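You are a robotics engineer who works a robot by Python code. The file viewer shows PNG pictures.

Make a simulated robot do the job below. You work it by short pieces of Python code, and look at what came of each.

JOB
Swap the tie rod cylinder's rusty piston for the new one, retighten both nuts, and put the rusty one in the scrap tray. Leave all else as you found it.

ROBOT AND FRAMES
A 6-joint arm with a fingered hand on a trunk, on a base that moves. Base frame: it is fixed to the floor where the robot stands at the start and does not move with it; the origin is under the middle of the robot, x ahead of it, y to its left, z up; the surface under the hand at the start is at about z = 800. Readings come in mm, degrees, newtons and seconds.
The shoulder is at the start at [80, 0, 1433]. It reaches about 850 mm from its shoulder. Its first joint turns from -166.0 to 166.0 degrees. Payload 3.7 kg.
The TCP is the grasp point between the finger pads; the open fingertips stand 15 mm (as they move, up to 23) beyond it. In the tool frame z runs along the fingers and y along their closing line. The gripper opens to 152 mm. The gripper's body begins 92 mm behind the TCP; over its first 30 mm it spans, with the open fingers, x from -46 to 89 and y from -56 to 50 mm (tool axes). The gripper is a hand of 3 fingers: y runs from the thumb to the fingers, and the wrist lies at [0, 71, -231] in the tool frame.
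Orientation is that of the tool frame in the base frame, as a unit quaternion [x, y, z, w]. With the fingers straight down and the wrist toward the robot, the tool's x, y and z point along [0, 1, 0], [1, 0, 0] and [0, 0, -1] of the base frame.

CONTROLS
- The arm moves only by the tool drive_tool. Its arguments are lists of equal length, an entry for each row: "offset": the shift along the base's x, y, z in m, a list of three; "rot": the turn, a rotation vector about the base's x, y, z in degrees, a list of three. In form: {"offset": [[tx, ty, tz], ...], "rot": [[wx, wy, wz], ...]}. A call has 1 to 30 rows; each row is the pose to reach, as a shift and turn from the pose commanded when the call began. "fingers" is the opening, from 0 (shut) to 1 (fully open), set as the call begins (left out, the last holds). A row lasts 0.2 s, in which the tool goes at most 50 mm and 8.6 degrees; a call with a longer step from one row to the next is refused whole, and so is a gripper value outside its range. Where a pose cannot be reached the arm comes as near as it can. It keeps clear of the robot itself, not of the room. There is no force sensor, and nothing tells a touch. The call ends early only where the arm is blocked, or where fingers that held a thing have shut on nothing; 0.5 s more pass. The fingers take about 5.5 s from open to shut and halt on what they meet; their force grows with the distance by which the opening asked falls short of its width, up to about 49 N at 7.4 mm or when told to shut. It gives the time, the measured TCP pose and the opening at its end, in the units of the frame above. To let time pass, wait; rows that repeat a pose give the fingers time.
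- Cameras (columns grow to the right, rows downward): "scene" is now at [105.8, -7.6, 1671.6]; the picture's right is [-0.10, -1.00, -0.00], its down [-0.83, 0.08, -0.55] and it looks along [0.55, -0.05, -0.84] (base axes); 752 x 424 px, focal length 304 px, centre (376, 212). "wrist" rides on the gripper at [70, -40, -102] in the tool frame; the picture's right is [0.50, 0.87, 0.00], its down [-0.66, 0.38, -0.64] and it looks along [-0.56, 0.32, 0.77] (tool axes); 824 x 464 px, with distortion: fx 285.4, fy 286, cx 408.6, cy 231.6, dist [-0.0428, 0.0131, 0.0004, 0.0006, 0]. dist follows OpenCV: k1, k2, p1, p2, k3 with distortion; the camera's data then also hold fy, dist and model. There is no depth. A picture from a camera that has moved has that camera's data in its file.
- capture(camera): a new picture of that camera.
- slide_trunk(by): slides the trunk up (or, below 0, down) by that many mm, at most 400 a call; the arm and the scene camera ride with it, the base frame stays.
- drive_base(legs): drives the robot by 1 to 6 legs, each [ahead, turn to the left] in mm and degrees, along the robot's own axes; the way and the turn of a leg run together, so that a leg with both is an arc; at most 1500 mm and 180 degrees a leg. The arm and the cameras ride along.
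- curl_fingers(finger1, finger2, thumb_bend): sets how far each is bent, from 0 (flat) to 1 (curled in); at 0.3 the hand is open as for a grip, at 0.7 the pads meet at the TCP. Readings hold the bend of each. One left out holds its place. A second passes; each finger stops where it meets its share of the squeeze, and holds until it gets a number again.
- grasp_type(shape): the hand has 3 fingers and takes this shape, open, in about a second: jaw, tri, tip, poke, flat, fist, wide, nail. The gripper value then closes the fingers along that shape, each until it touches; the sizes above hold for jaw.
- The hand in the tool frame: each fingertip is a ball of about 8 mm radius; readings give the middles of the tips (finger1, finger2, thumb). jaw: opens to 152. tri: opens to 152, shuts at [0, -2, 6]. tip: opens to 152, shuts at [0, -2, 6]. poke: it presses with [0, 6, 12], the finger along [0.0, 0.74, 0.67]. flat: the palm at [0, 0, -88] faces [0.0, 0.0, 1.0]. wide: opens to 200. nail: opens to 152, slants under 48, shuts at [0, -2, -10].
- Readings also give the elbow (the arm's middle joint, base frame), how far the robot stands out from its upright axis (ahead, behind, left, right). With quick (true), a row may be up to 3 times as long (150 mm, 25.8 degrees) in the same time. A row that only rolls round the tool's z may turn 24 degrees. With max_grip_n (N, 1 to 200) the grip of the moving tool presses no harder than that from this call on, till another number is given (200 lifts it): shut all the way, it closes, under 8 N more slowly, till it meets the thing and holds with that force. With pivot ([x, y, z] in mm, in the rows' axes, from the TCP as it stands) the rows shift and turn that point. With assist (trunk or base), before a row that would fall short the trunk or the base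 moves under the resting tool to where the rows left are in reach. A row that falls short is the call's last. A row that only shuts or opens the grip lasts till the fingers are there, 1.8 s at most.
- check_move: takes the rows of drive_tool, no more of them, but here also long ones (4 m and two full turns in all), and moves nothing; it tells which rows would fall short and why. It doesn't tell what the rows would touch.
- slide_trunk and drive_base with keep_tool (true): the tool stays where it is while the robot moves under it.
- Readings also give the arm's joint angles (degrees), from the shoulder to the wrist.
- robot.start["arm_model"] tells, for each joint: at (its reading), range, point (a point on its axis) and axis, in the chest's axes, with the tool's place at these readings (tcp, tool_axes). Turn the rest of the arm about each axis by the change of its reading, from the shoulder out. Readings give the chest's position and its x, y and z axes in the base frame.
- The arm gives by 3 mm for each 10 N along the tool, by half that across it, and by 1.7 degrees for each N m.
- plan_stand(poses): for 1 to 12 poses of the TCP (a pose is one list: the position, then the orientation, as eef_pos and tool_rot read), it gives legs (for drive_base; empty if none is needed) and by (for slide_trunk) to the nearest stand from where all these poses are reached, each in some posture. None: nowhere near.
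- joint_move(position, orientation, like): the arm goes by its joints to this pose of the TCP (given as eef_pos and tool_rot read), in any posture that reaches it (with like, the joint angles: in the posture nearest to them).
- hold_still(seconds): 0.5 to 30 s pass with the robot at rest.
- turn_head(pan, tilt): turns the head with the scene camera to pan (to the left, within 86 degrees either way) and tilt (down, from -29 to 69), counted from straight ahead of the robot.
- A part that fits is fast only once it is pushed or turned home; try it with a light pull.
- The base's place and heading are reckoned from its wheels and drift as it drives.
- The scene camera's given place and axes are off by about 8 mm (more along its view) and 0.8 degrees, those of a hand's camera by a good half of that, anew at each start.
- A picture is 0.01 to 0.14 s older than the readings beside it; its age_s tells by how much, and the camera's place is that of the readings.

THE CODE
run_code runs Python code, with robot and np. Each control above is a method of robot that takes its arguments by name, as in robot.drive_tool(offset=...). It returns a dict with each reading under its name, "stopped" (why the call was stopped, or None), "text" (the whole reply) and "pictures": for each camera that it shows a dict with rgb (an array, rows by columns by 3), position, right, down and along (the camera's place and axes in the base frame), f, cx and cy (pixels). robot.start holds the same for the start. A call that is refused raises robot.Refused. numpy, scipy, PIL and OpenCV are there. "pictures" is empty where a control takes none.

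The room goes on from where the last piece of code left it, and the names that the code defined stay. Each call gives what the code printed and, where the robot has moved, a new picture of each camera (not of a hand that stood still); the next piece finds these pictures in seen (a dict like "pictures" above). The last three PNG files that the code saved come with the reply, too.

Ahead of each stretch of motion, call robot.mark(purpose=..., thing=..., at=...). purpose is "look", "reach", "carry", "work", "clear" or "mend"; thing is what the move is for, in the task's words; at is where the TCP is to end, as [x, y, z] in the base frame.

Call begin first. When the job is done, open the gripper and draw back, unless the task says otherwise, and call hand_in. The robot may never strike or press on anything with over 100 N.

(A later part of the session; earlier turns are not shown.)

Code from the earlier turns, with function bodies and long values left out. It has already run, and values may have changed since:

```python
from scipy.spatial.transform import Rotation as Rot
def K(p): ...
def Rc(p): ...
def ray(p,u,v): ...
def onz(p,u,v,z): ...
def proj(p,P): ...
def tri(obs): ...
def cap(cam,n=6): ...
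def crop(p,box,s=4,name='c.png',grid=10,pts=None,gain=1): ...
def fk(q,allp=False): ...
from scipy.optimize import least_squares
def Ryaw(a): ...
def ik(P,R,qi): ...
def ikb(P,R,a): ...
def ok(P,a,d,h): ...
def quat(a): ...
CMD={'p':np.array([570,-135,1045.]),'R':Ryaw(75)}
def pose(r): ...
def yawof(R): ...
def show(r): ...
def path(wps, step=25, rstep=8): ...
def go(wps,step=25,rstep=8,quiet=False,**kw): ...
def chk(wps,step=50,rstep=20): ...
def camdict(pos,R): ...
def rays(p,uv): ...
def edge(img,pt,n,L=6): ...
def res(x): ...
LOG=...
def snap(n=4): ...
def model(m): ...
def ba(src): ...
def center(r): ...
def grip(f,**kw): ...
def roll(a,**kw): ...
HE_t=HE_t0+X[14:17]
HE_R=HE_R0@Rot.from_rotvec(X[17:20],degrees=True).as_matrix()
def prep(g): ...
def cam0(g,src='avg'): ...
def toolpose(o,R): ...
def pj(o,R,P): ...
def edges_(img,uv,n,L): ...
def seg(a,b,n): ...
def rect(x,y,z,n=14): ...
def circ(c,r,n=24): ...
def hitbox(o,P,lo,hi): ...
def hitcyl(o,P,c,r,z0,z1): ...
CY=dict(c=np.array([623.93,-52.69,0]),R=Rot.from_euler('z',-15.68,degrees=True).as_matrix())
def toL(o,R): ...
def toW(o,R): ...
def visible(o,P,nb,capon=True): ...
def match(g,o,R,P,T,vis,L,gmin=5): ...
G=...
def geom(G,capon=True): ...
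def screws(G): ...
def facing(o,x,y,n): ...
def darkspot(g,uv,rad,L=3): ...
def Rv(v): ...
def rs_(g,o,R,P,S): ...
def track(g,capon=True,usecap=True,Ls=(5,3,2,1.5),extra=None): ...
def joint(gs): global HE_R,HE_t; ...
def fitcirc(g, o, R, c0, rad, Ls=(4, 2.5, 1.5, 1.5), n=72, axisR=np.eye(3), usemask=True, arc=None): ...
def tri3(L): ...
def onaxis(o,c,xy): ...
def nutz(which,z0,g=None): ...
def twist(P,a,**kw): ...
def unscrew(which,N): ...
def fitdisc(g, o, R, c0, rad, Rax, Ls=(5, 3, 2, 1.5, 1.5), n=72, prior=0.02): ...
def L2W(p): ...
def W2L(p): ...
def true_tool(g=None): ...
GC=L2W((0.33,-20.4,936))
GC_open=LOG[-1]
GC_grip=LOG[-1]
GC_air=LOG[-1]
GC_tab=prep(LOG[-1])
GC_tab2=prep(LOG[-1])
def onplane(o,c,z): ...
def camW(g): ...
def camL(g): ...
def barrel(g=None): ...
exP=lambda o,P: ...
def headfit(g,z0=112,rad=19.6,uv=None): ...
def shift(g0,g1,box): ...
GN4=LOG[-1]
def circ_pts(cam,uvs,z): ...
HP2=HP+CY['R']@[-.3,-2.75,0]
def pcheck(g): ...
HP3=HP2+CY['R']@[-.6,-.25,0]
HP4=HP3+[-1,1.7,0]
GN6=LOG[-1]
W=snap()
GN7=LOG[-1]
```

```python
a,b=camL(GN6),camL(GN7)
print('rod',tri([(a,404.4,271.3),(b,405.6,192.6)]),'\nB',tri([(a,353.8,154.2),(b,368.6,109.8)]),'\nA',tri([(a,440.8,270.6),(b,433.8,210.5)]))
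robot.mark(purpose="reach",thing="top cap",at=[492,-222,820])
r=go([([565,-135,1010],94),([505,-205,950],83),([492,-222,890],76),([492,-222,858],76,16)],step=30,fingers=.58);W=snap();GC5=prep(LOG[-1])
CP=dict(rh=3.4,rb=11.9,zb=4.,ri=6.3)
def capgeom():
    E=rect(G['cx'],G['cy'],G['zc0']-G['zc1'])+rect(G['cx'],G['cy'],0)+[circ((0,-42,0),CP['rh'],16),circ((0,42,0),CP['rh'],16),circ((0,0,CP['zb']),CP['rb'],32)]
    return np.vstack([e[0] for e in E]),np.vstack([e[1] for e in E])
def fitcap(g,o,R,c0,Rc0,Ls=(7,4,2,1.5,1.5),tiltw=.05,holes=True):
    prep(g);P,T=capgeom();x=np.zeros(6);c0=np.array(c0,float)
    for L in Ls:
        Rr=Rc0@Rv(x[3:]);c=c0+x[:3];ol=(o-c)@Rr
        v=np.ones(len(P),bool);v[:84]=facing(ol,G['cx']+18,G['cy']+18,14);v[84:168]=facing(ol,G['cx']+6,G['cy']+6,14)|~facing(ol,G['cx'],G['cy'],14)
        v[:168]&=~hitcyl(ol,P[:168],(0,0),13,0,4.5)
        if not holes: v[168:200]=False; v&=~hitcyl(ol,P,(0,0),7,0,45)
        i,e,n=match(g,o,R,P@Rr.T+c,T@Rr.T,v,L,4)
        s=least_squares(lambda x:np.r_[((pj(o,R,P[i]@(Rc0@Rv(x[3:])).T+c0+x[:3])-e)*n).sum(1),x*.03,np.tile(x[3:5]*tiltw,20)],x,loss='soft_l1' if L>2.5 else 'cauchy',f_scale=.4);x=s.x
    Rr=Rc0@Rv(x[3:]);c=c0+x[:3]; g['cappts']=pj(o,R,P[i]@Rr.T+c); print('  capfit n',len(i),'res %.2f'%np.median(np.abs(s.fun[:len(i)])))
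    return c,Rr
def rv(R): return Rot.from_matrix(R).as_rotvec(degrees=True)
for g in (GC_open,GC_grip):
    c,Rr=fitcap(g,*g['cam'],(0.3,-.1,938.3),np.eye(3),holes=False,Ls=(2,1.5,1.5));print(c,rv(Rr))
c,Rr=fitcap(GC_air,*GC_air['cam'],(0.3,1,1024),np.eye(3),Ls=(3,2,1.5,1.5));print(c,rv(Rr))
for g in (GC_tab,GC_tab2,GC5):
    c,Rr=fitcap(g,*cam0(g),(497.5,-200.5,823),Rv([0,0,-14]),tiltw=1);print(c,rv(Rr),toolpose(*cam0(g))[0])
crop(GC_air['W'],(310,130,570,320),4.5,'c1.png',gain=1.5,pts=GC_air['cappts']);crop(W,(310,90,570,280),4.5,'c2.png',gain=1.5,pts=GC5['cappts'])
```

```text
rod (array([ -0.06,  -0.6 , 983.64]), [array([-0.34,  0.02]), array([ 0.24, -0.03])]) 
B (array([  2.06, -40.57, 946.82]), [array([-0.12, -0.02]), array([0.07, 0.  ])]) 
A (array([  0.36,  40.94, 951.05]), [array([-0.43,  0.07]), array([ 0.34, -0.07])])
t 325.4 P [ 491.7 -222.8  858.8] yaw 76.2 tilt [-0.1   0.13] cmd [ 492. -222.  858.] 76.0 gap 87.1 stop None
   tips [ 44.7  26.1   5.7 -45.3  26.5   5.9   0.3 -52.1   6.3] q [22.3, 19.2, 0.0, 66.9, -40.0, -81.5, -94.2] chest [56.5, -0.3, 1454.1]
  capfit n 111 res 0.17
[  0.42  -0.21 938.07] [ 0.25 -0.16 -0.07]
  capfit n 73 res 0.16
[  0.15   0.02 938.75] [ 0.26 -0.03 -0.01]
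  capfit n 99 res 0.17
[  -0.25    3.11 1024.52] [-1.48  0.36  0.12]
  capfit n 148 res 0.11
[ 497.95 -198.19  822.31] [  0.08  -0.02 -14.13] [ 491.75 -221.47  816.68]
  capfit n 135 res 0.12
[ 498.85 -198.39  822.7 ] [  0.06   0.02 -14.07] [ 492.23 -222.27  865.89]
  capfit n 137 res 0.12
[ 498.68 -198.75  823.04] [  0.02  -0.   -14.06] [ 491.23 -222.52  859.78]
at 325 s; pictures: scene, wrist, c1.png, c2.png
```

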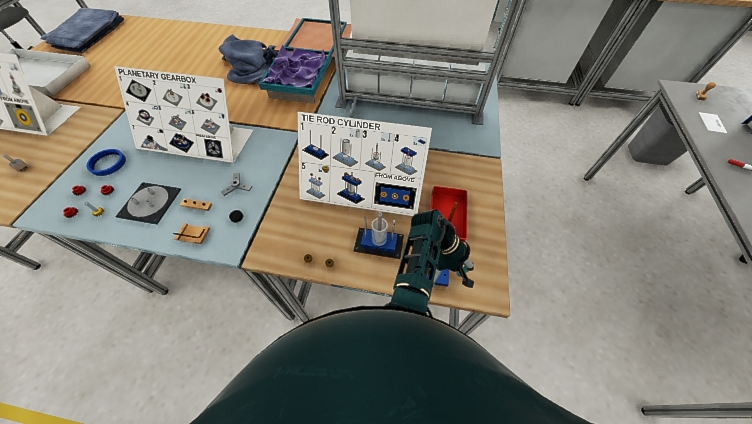

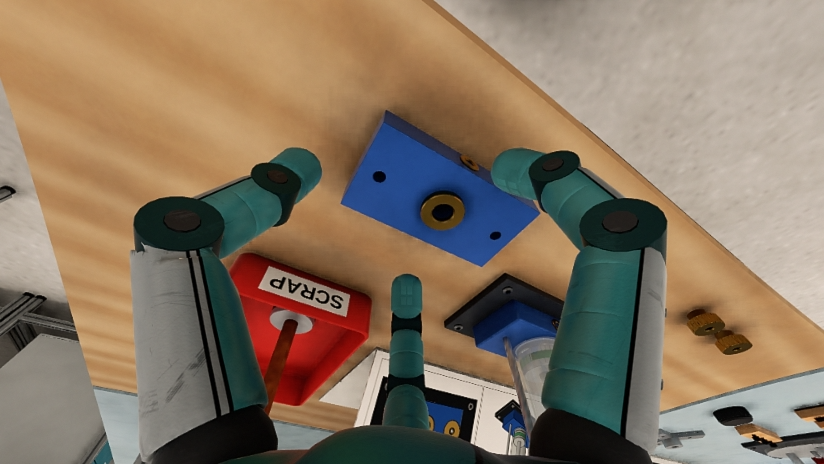

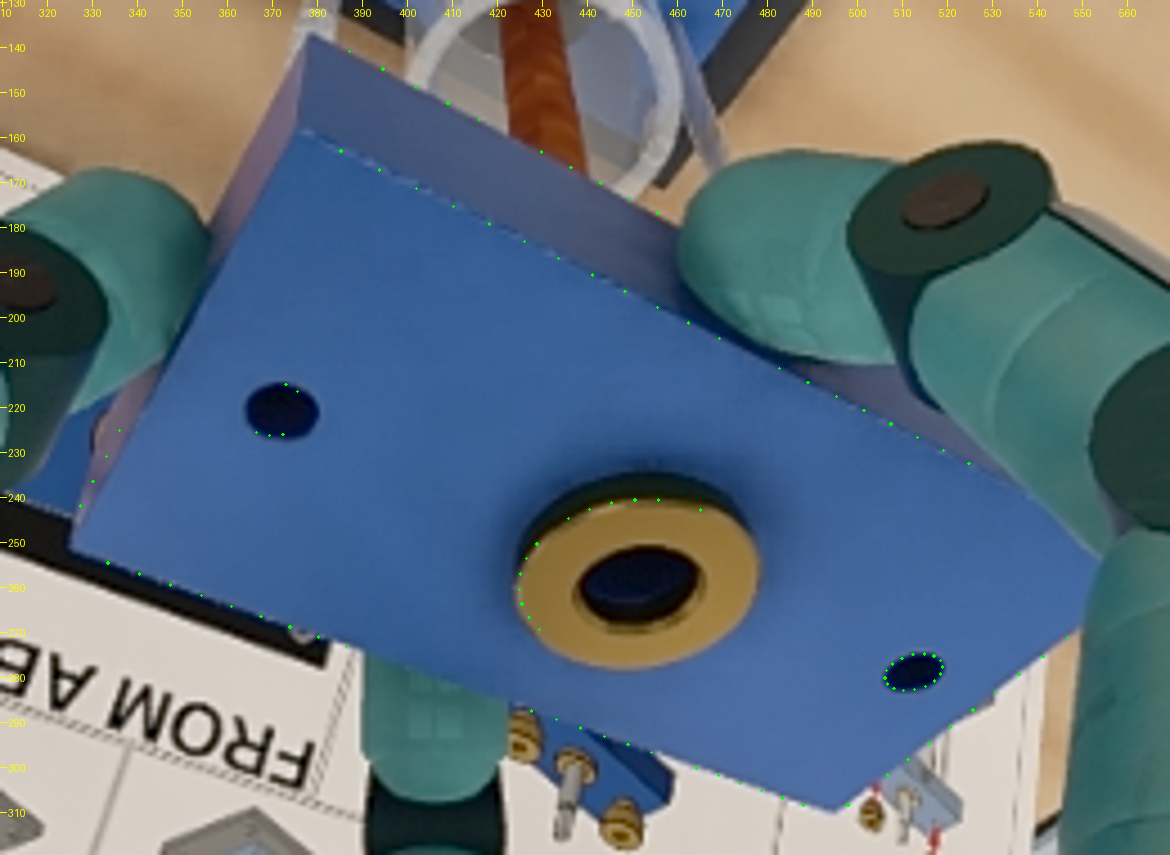

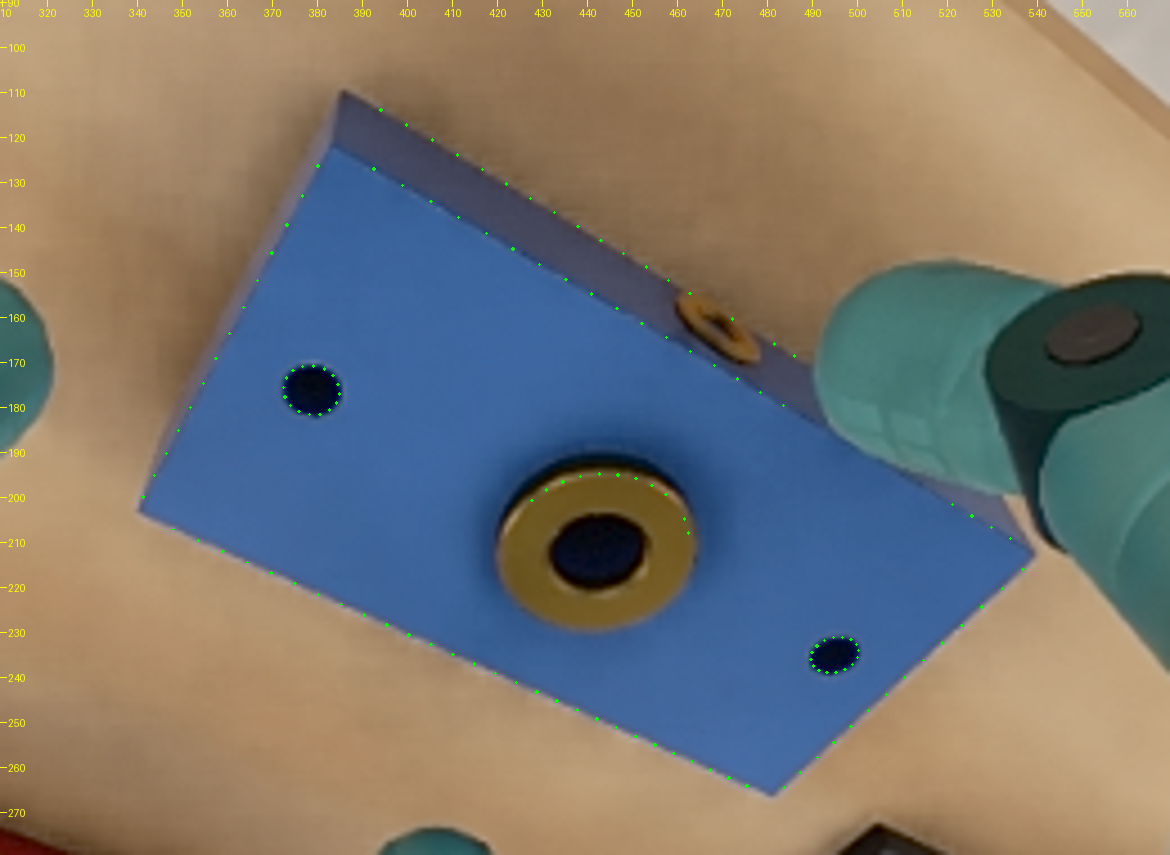

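```python
PCc=np.array([493.4,-220.5,818.7])
r=go([(PCc,75.9)],step=10);W=snap();GC6=LOG[-1]
r=grip(0,max_grip_n=25);W=snap();GC7=LOG[-1]
robot.mark(purpose="carry",thing="top cap",at=GC.tolist())
r=go([(PCc+[0,0,10],None,5),(PCc+[0,0,40],None,15)]);W=snap();GC8=LOG[-1]
c,Rr=fitcap(GC5,*cam0(GC5),(497.5,-200.5,823),Rv([0,0,-14]),tiltw=1)
o,R=cam0(GC5);cc,rr,_=fitcirc(GC5,o,R,c+[0,0,4],12.8,Ls=(2,1.5));print(onaxis(o,cc,c[:2])-c,rr)
CP['rb']=rr;CP['zb']=(onaxis(o,cc,c[:2])-c)[2]
RT0=Ryaw(76).T@Rv([0,0,-14])
for g in (GC_air,GC6,GC7,GC8):
    c,Rr=fitcap(g,HE_t,HE_R,(0,22.5,-3),RT0,Ls=(5,3,2,1.5,1.5));print(c,rv(RT0.T@Rr))
crop(W,(310,130,570,320),4.5,'c1.png',gain=1.5,pts=GC8['cappts'])
```

```text
t 326.7 P [ 491.4 -220.1  820.7] yaw 75.9 tilt [-0.13 -0.1 ] cmd [ 493.4 -220.5  818.7] 75.9 gap 87.2 stop None
   tips [ 44.7  26.1   5.7 -45.3  26.5   5.9   0.3 -52.1   6.3] q [22.0, 22.0, 0.0, 53.3, -41.6, -73.9, -86.3] chest [56.6, -0.5, 1454.1]
grip 0 t 328.6 gap 54.8 ctr [-0.42  9.83  4.37] 34.7 P [493.5, -221.9, 819.8] chest [56.2, -0.5, 1454.1]
t 330.0 P [ 494.1 -220.7  858.9] yaw 75.9 tilt [-0.14 -0.21] cmd [ 493.4 -220.5  858.7] 75.9 gap 54.6 stop None
   tips [ 32.   19.    5.2 -33.8  19.4   4.8  -0.4 -26.1   3.4] q [21.9, 19.4, 0.0, 66.5, -40.3, -81.9, -93.3] chest [56.7, -0.3, 1453.6]
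  capfit n 137 res 0.12
[ 0.04 -0.07  4.56] 12.993169725106679
  capfit n 135 res 0.18
[-0.34 24.75 -2.71] [-1.84 -0.12  0.01]
  capfit n 171 res 0.16
[-0.01 23.13 -2.38] [0.21 0.13 0.1 ]
  capfit n 65 res 0.09
[-0.19 25.43 -3.84] [-3.04 -0.    0.54]
  capfit n 63 res 0.11
[-0.27 25.64 -3.36] [-3.63  0.    0.39]
at 330 s; pictures: scene, wrist, c1.png
```

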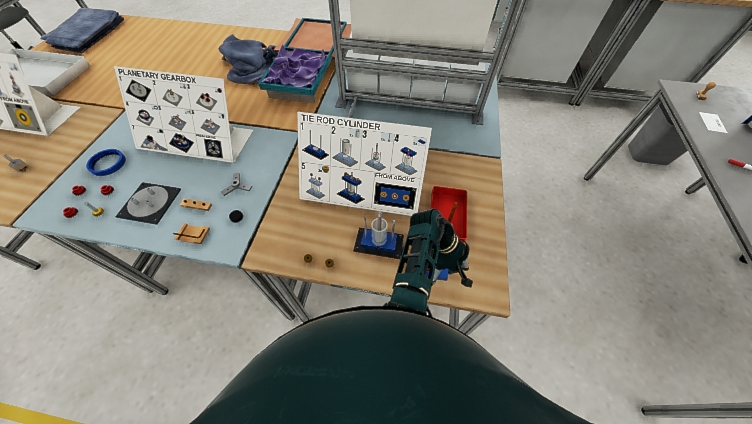

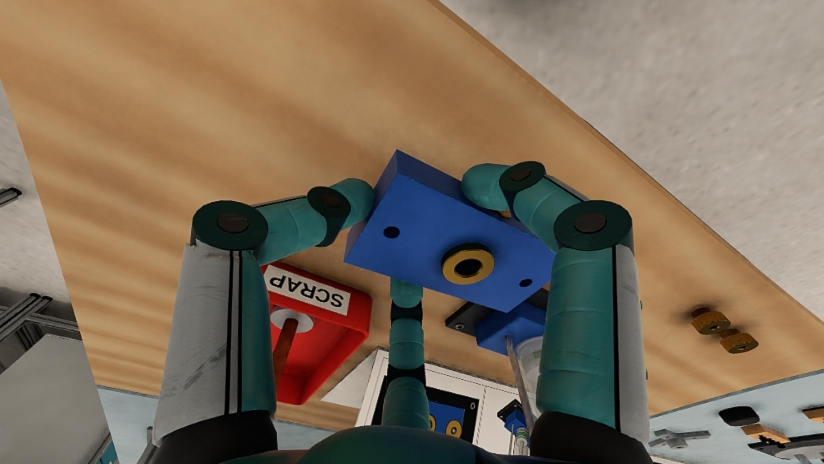

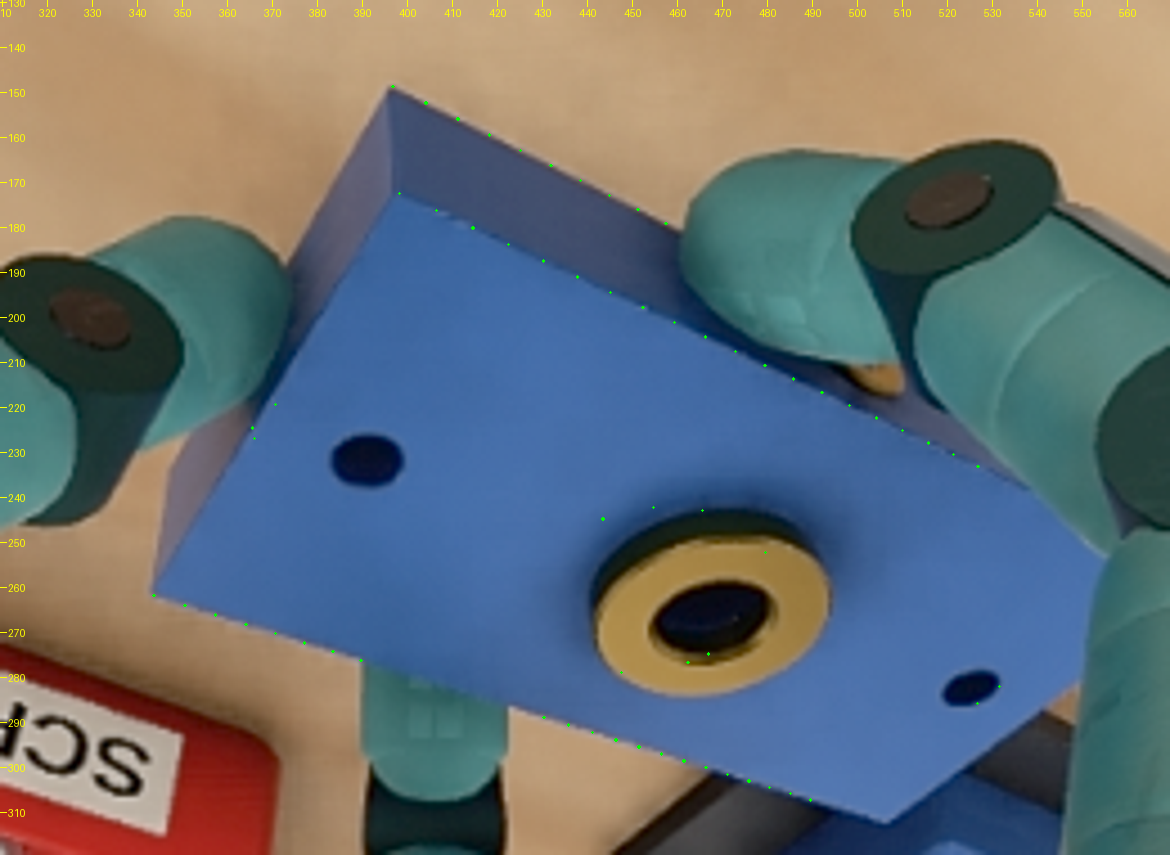

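```python
for g in (GC7,GC8):
    c,Rr=fitcap(g,HE_t,HE_R,(0,33,-3),RT0@Rv([-3.5,0,0]),Ls=(5,3,2,1.5,1.5));print(c,rv(RT0.T@Rr))
crop(W,(310,130,570,320),4.5,'c1.png',gain=1.5,pts=GC8['cappts'])
INH=(c,Rr)
def tool_for(cl_,inh):
    Rt=CY['R']@inh[1].T; return L2W(cl_)-Rt@inh[0],Rt
Pt,Rt=tool_for((0.1,-.4,1020),INH);print(Pt,yawof(Rt),np.degrees(Rt[:2,2]))
Rm=Rv([0,0,8])@Rt
chk([([500,-215,930],80),([520,-190,990],Rm),([570,-135,1022],Rm),(Pt,Rt),(Pt-[0,0,82],Rt)])
print(ikb(Pt-[56,0,1454],Rt,75))
```

```text
capfit n 136 res 0.17
[-0.06 34.24 -3.52] [-3.27  0.14  0.4 ]
  capfit n 135 res 0.15
[-0.06 34.22 -3.09] [-3.68  0.18  0.41]
[ 613.86  -87.08 1014.72] 74.01640806779234 [1.18 3.49]
every row is in reach
fingertips at the last pose, as now bent (base frame): [[588.0, -60.0, 929.0], [651.0, -78.0, 930.0], [606.0, -112.0, 929.0]]
(array([   3.9 ,   37.1 ,    0.  ,   70.65,  -38.44, -111.21,  -91.12]), np.float64(4.544774191411529e-12))
at 330 s; pictures: scene, wrist, c1.png
```

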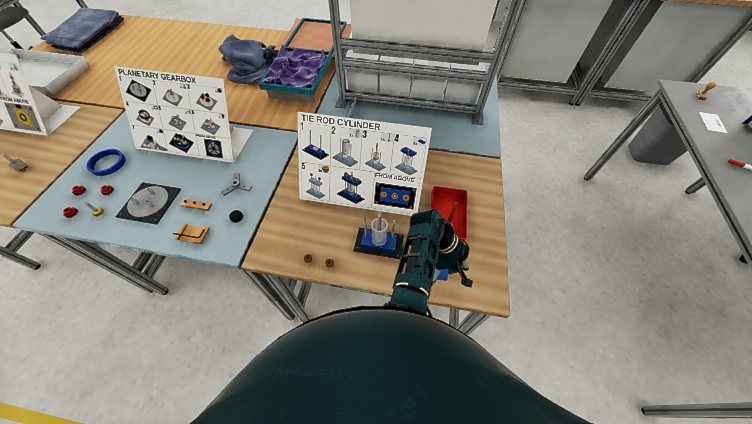

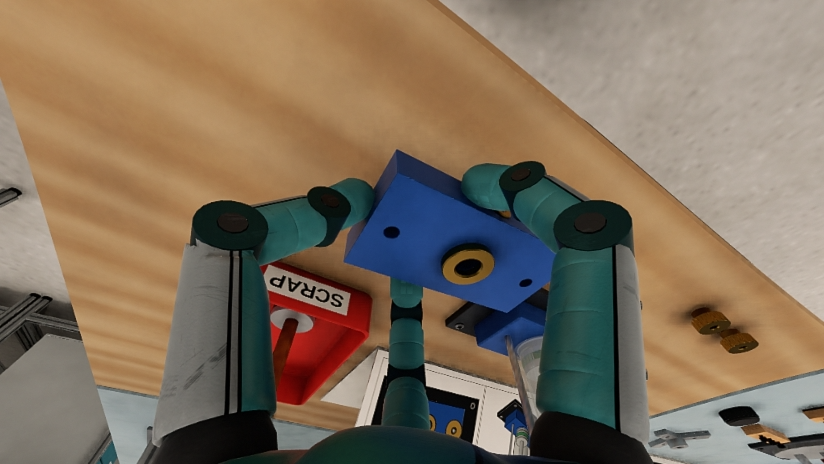

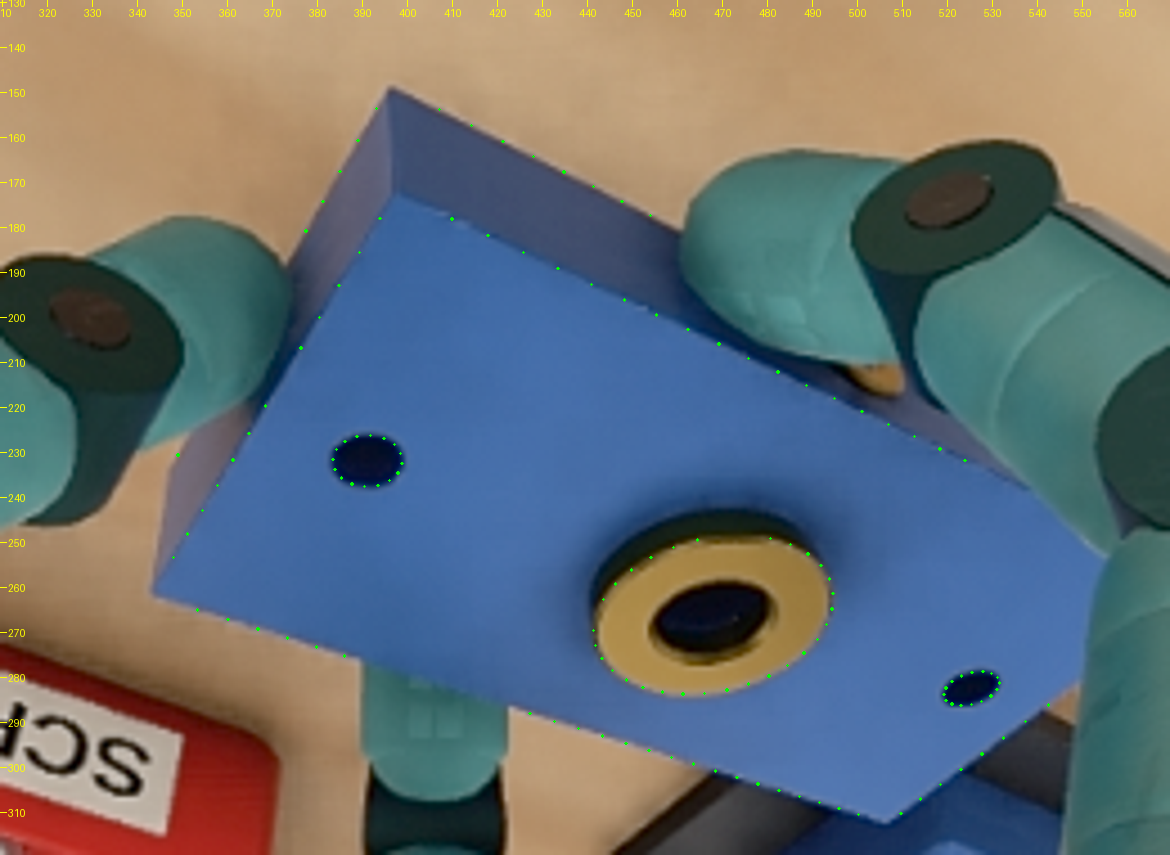

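```python
r=go([([500,-215,930],80),([520,-190,990],Rm),([570,-135,1022],Rm),(Pt+[-8,-8,4],Rt,20),(Pt-[0,0,3],Rt,7)],step=28)
def capstate(holes=True):
    global INH
    W=snap();g=LOG[-1]
    INH=fitcap(g,HE_t,HE_R,INH[0],INH[1],Ls=(5,3,2,1.5,1.5),holes=holes)
    P0,R0_=toolpose(*cam0(g)); zc=(P0+R0_@INH[0])[2]
    track(g,capon=False,extra=lambda o,P:hitbox(o,P,(-31,-57,zc-22),(31,57,zc+2)))
    P,R=toolpose(*g['cam']); c=P+R@INH[0]; Rr=R@INH[1]
    print(g['fit'],'\n in hand',INH[0],rv(RT0.T@INH[1]),'\n cap top',c,'bottom',c-Rr[:,2]*22,'rot',rv(Rr),'tool-cmd',true_tool()[0]-CMD['p'])
    crop(W,(300,15,590,335),3.3,'c1.png',gain=1.5,pts=np.vstack([g['cappts'],pj(*g['cam'],geom(G,False)[0][g['m'][0]])]))
    return c,Rr
c,Rr=capstate()
o,R=LOG[-1]['cam'];cc,rr,_=fitcirc(LOG[-1],o,R,(0.1,-.4,918.6),23.8,Ls=(1.5,1.5),arc=lambda d:d<0);print('barrel',onplane(o,cc,918.6),rr)
```

```text
t 333.5 P [ 614.   -86.6 1013.5] yaw 74.0 tilt [1.08 3.55] cmd [ 613.86  -87.08 1011.72] 74.0 gap 53.4 stop None
   tips [ 32.   19.    5.2 -33.8  19.4   4.8   0.6 -27.6   4.5] q [3.9, 37.1, 0.0, 70.2, -38.2, -110.9, -90.9] chest [56.8, -0.1, 1453.6]
  capfit n 140 res 0.17
(85, 3, 0.12, array([ 0.12, -0.21,  0.28, -0.02, -0.04,  0.05])) 
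 in hand [-0.06 33.47 -3.71] [-2.17  0.07  0.41] 
 cap top [   0.1    -1.09 1018.67] bottom [  0.12  -0.48 996.68] rot [ 1.59 -0.08  0.02] tool-cmd [0.05 0.1  1.05]
barrel [ -0.5   -0.12 918.6 ] 23.84302456452818
at 334 s; pictures: scene, wrist, c1.png
```

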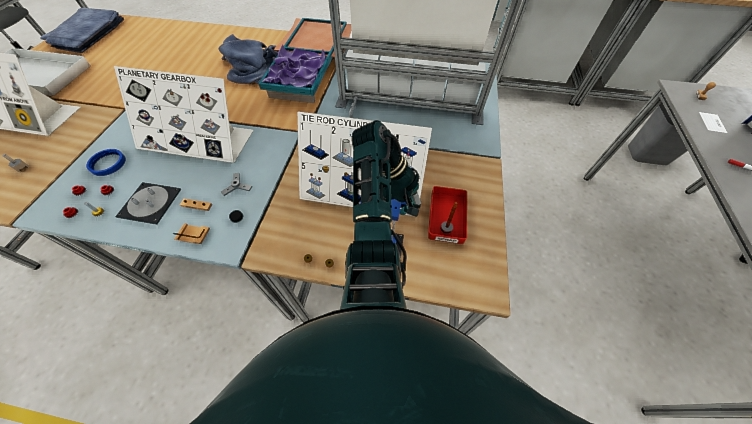

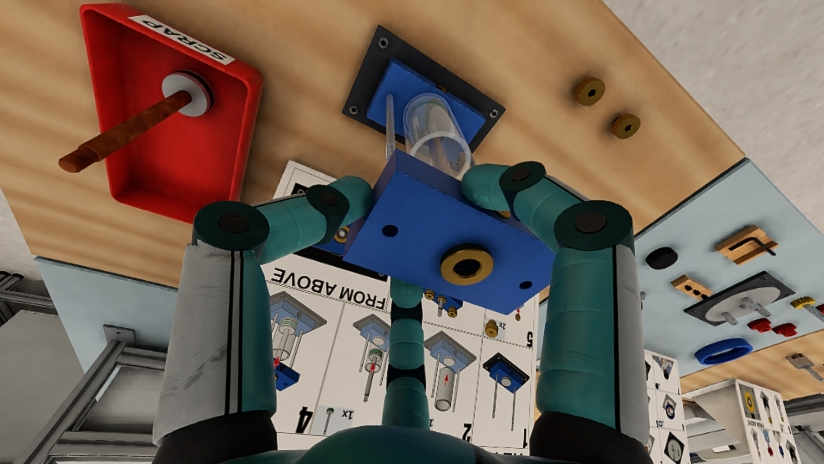

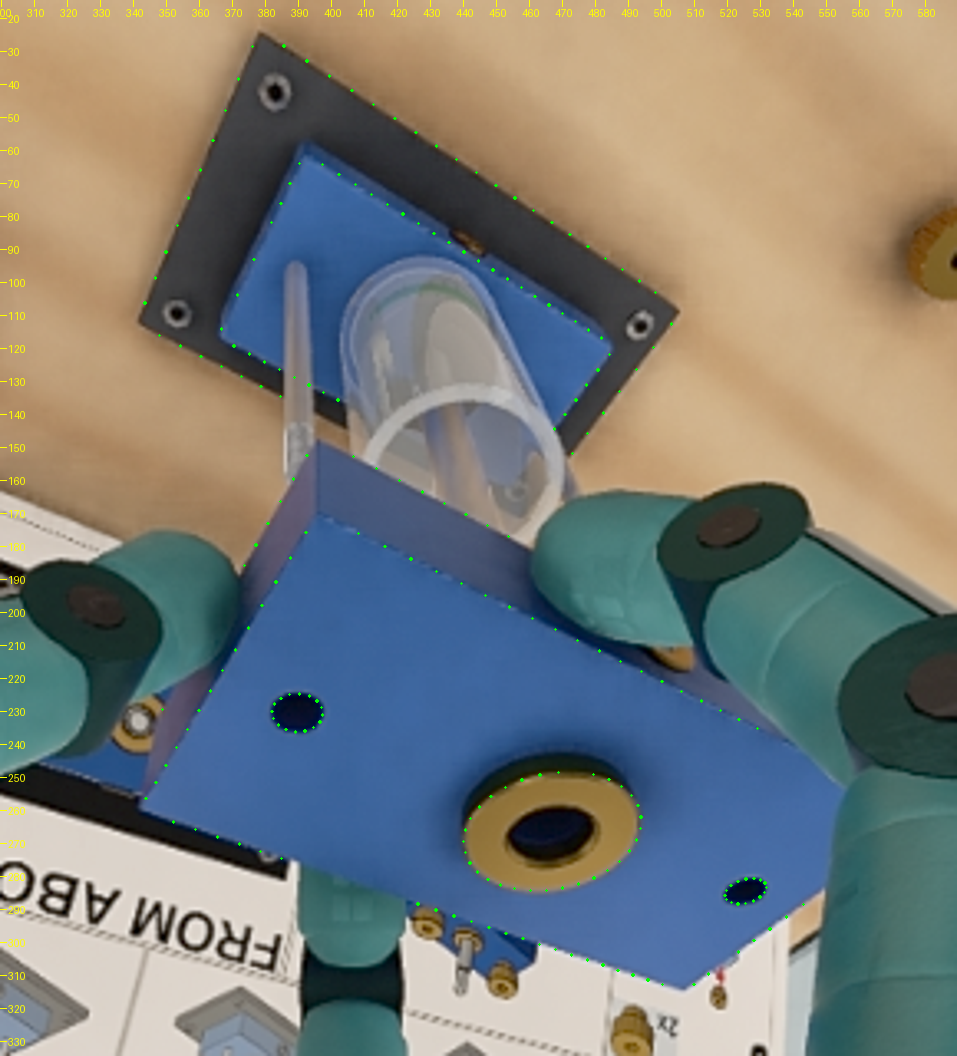

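```python
def capmove(c,Rr,target,first=4,step=3,gain=1.):
    # rigid correction that takes the cap (local pose c,Rr) to target, level
    dR=CY['R']@Rv(-rv(Rr)*gain)@CY['R'].T; Rn=dR@CMD['R']; arm=dR@(true_tool()[0]-L2W(c)); off=CMD['p']-true_tool()[0]
    t=np.array(target,float); w=[(L2W([t[0],t[1],c[2]-first])+arm+off,Rn,4),(L2W(t)+arm+off,Rn,step)]
    return go(w)
r=capmove(c,Rr,(0.05,-.4,1001),first=6)
c,Rr=capstate()
```

```text
t 335.4 P [615.2 -85.5 994.4] yaw 73.7 tilt [0.63 1.99] cmd [613.94 -86.54 994.97] 74.0 gap 53.2 stop None
   tips [ 32.   19.    5.2 -33.8  19.4   4.8   0.6 -27.6   4.5] q [3.0, 37.0, 0.0, 66.3, -39.1, -108.3, -87.9] chest [56.7, 0.0, 1453.6]
  capfit n 140 res 0.18
(79, 3, 0.11, array([ 0.25, -0.31, -0.  , -0.04, -0.06, -0.  ])) 
 in hand [-0.17 33.42 -3.76] [-2.02  0.23  0.42] 
 cap top [   0.94   -0.18 1000.57] bottom [  0.95  -0.15 978.57] rot [ 0.08 -0.   -0.21] tool-cmd [0.76 0.18 0.61]
at 335 s; pictures: scene, wrist, c1.png
```

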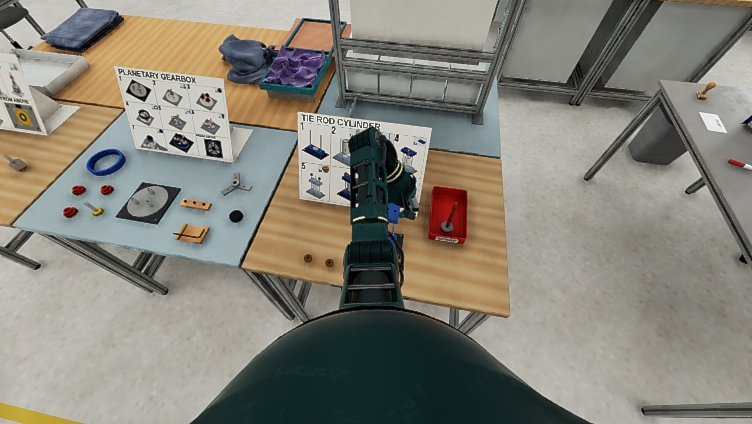

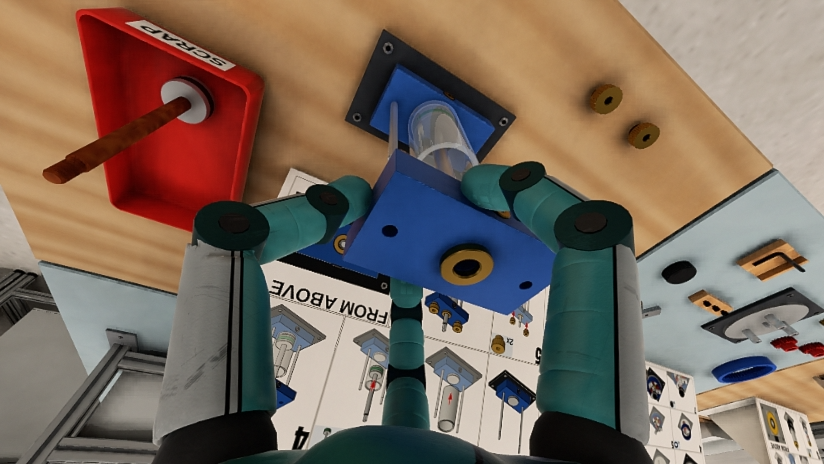

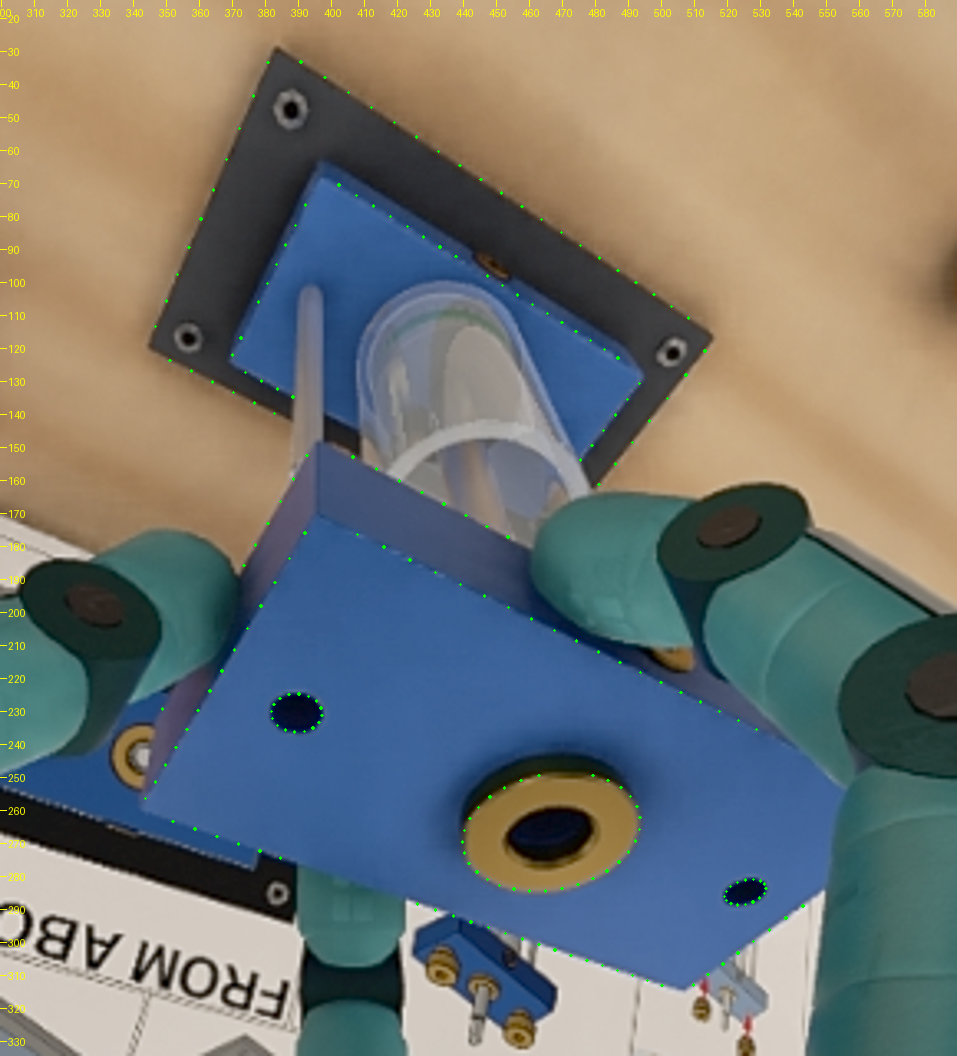

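```python
r=capmove(c,Rr,(0.25,-.2,974.5),first=4,step=3.5)
c,Rr=capstate()
```

```text
t 337.5 P [612.8 -85.  970.5] yaw 74.4 tilt [0.61 1.88] cmd [613.38 -86.41 968.95] 74.2 gap 53.2 stop None
   tips [ 32.   19.    5.2 -33.8  19.4   4.8   0.6 -27.6   4.5] q [2.9, 36.3, 0.0, 62.2, -38.4, -104.3, -85.1] chest [56.8, -0.1, 1453.6]
  capfit n 140 res 0.18
(75, 3, 0.12, array([ 0.15, -0.55, -0.27, -0.02, -0.06,  0.09])) 
 in hand [-0.19 33.45 -3.74] [-2.04  0.21  0.4 ] 
 cap top [ -0.93  -0.53 975.65] bottom [ -0.92  -0.59 953.65] rot [-0.16 -0.03  0.26] tool-cmd [-0.34  0.1   1.85]
at 337 s; pictures: scene, wrist, c1.png
```

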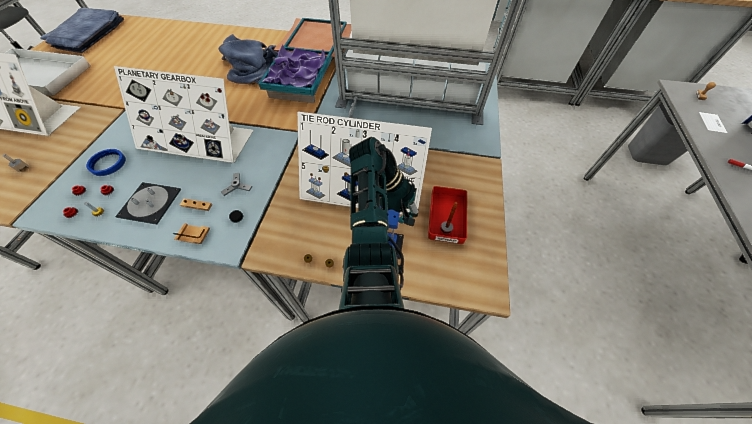

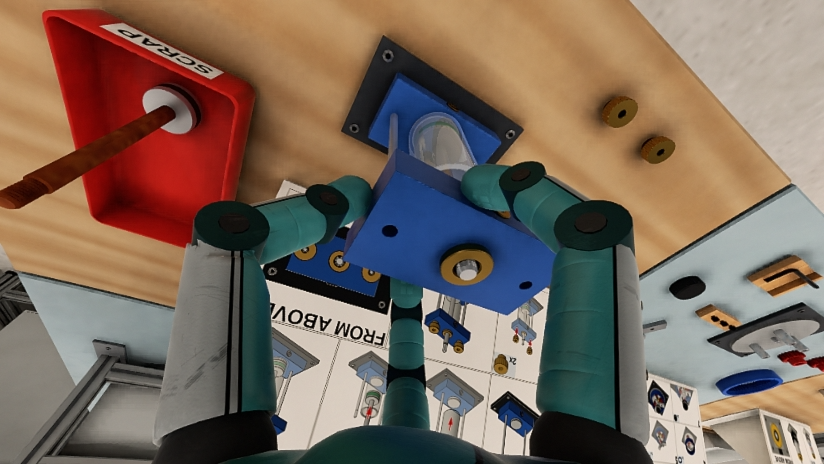

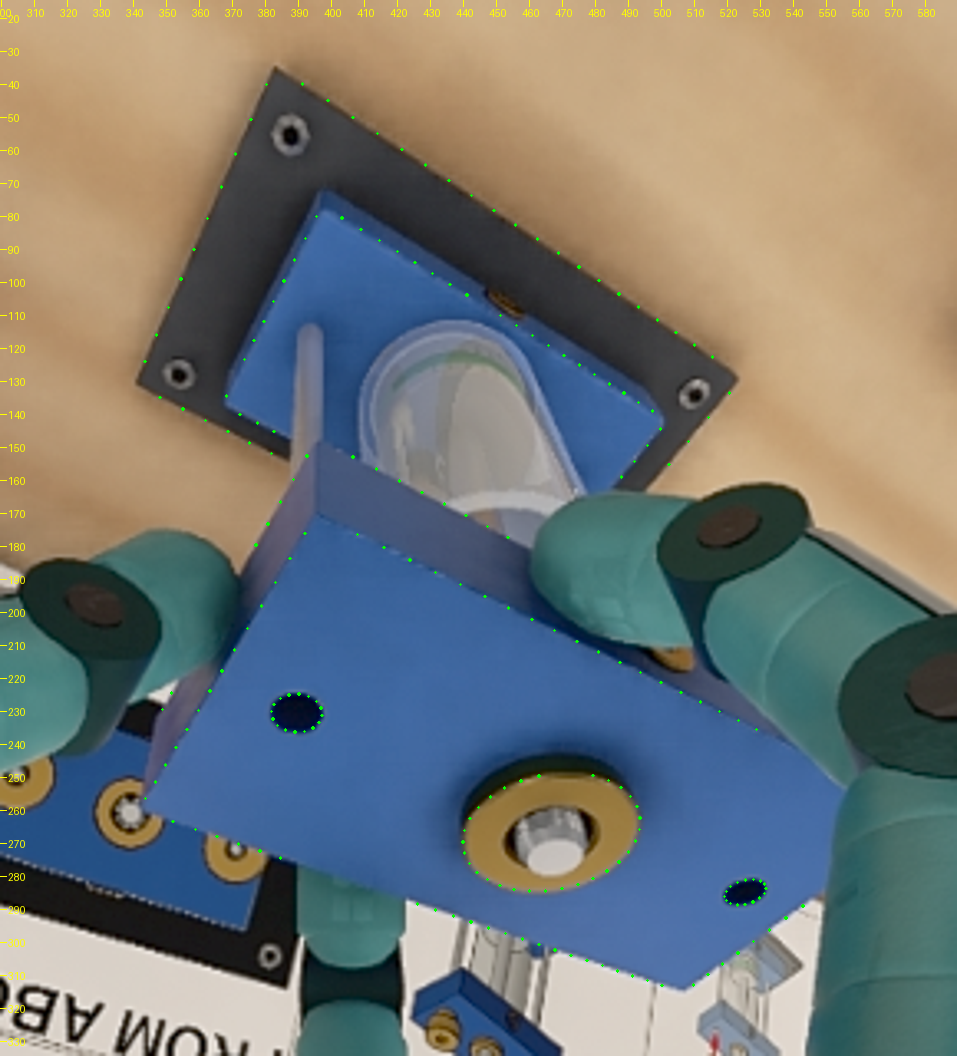

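```python
r=capmove(c,Rr,(0.0,-.15,966.5),first=1.5,step=1.8,gain=.4)
c,Rr=capstate()
```

```text
t 339.2 P [614.4 -85.3 960.3] yaw 74.5 tilt [0.59 1.77] cmd [614.32 -86.27 959.77] 74.1 gap 53.2 stop None
   tips [ 32.   19.    5.2 -33.8  19.4   4.8   0.6 -27.6   4.5] q [2.9, 36.6, 0.0, 59.4, -38.0, -102.4, -83.6] chest [56.6, -0.1, 1453.6]
  capfit n 137 res 0.16
(74, 3, 0.12, array([-0.11, -0.65,  0.8 ,  0.  , -0.05,  0.01])) 
 in hand [-0.19 33.45 -3.71] [-2.04  0.15  0.47] 
 cap top [  0.07  -0.61 966.06] bottom [  0.12  -0.64 944.06] rot [-0.06 -0.15  0.38] tool-cmd [-0.3  -0.4   1.42]
at 339 s; pictures: scene, wrist, c1.png
```

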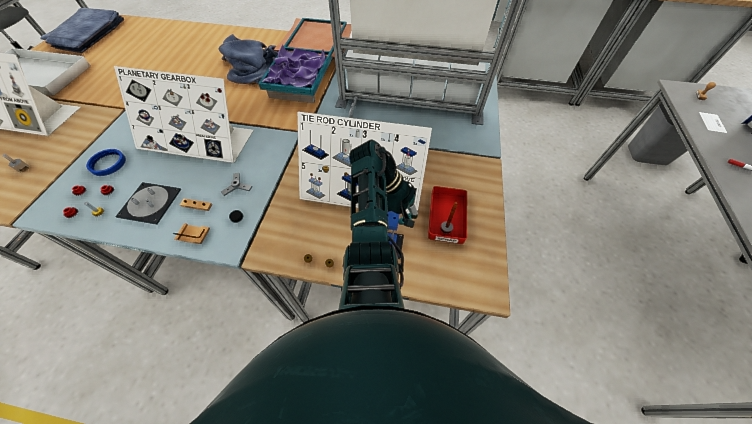

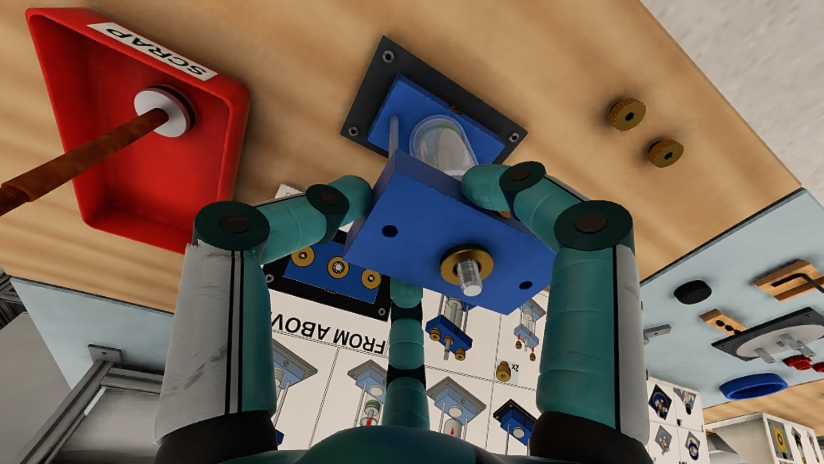

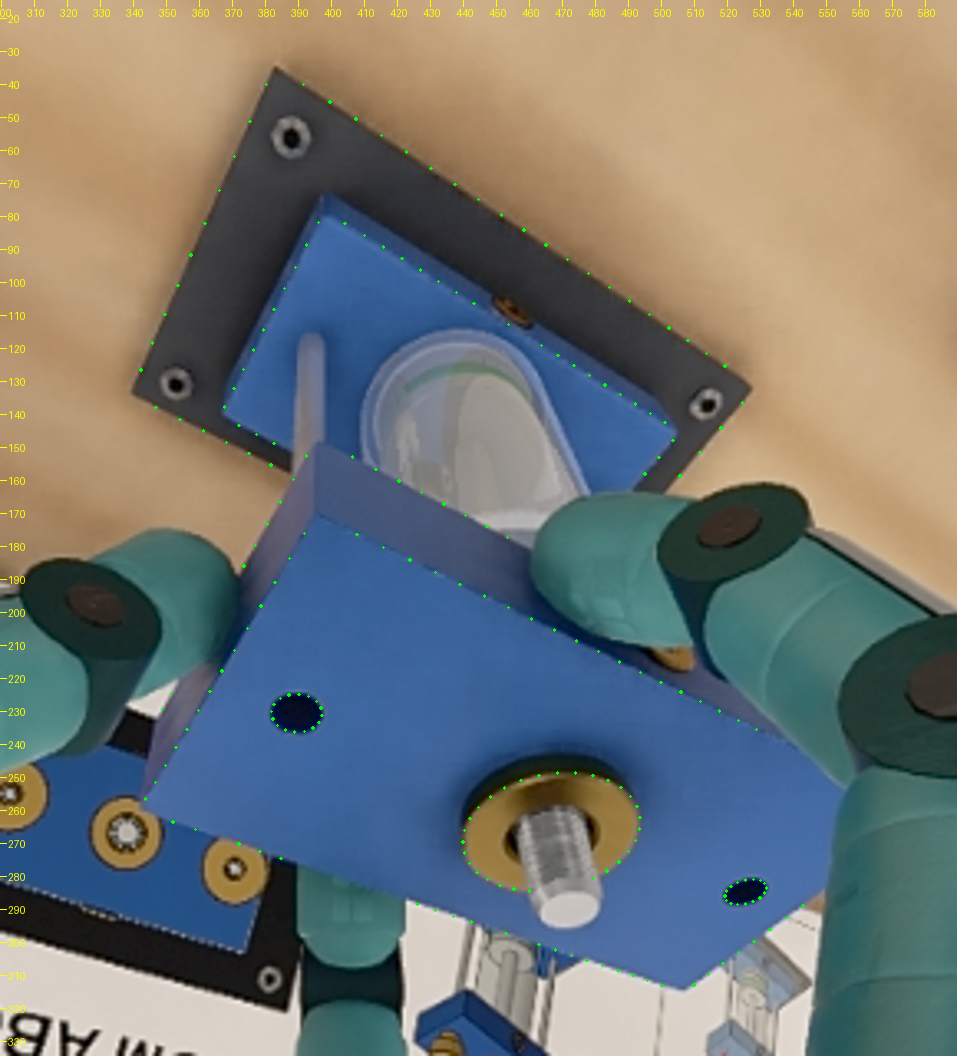

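```python
r=capmove(c,Rr,(0.2,-.25,936.3),first=3,step=2.7,gain=.5)
c,Rr=capstate(holes=False)
```

```text
t 341.9 P [615.2 -86.1 932.8] yaw 73.9 tilt [0.66 2.22] cmd [614.44 -85.93 929.99] 73.9 gap 53.5 stop None
   tips [ 32.   19.    5.2 -33.8  19.4   4.8   0.6 -27.6   4.5] q [3.1, 37.5, 0.0, 51.5, -36.8, -97.1, -79.1] chest [53.4, -1.1, 1454.3]
  capfit n 96 res 0.14
(70, 3, 0.14, array([-0.14, -0.31,  0.31,  0.02, -0.04,  0.1 ])) 
 in hand [-0.13 33.41 -4.07] [-2.22  0.22  0.39] 
 cap top [  0.26  -0.23 938.77] bottom [  0.27  -0.19 916.76] rot [ 0.09 -0.04 -0.17] tool-cmd [-0.32 -0.28  3.37]
at 342 s; pictures: scene, wrist, c1.png
```

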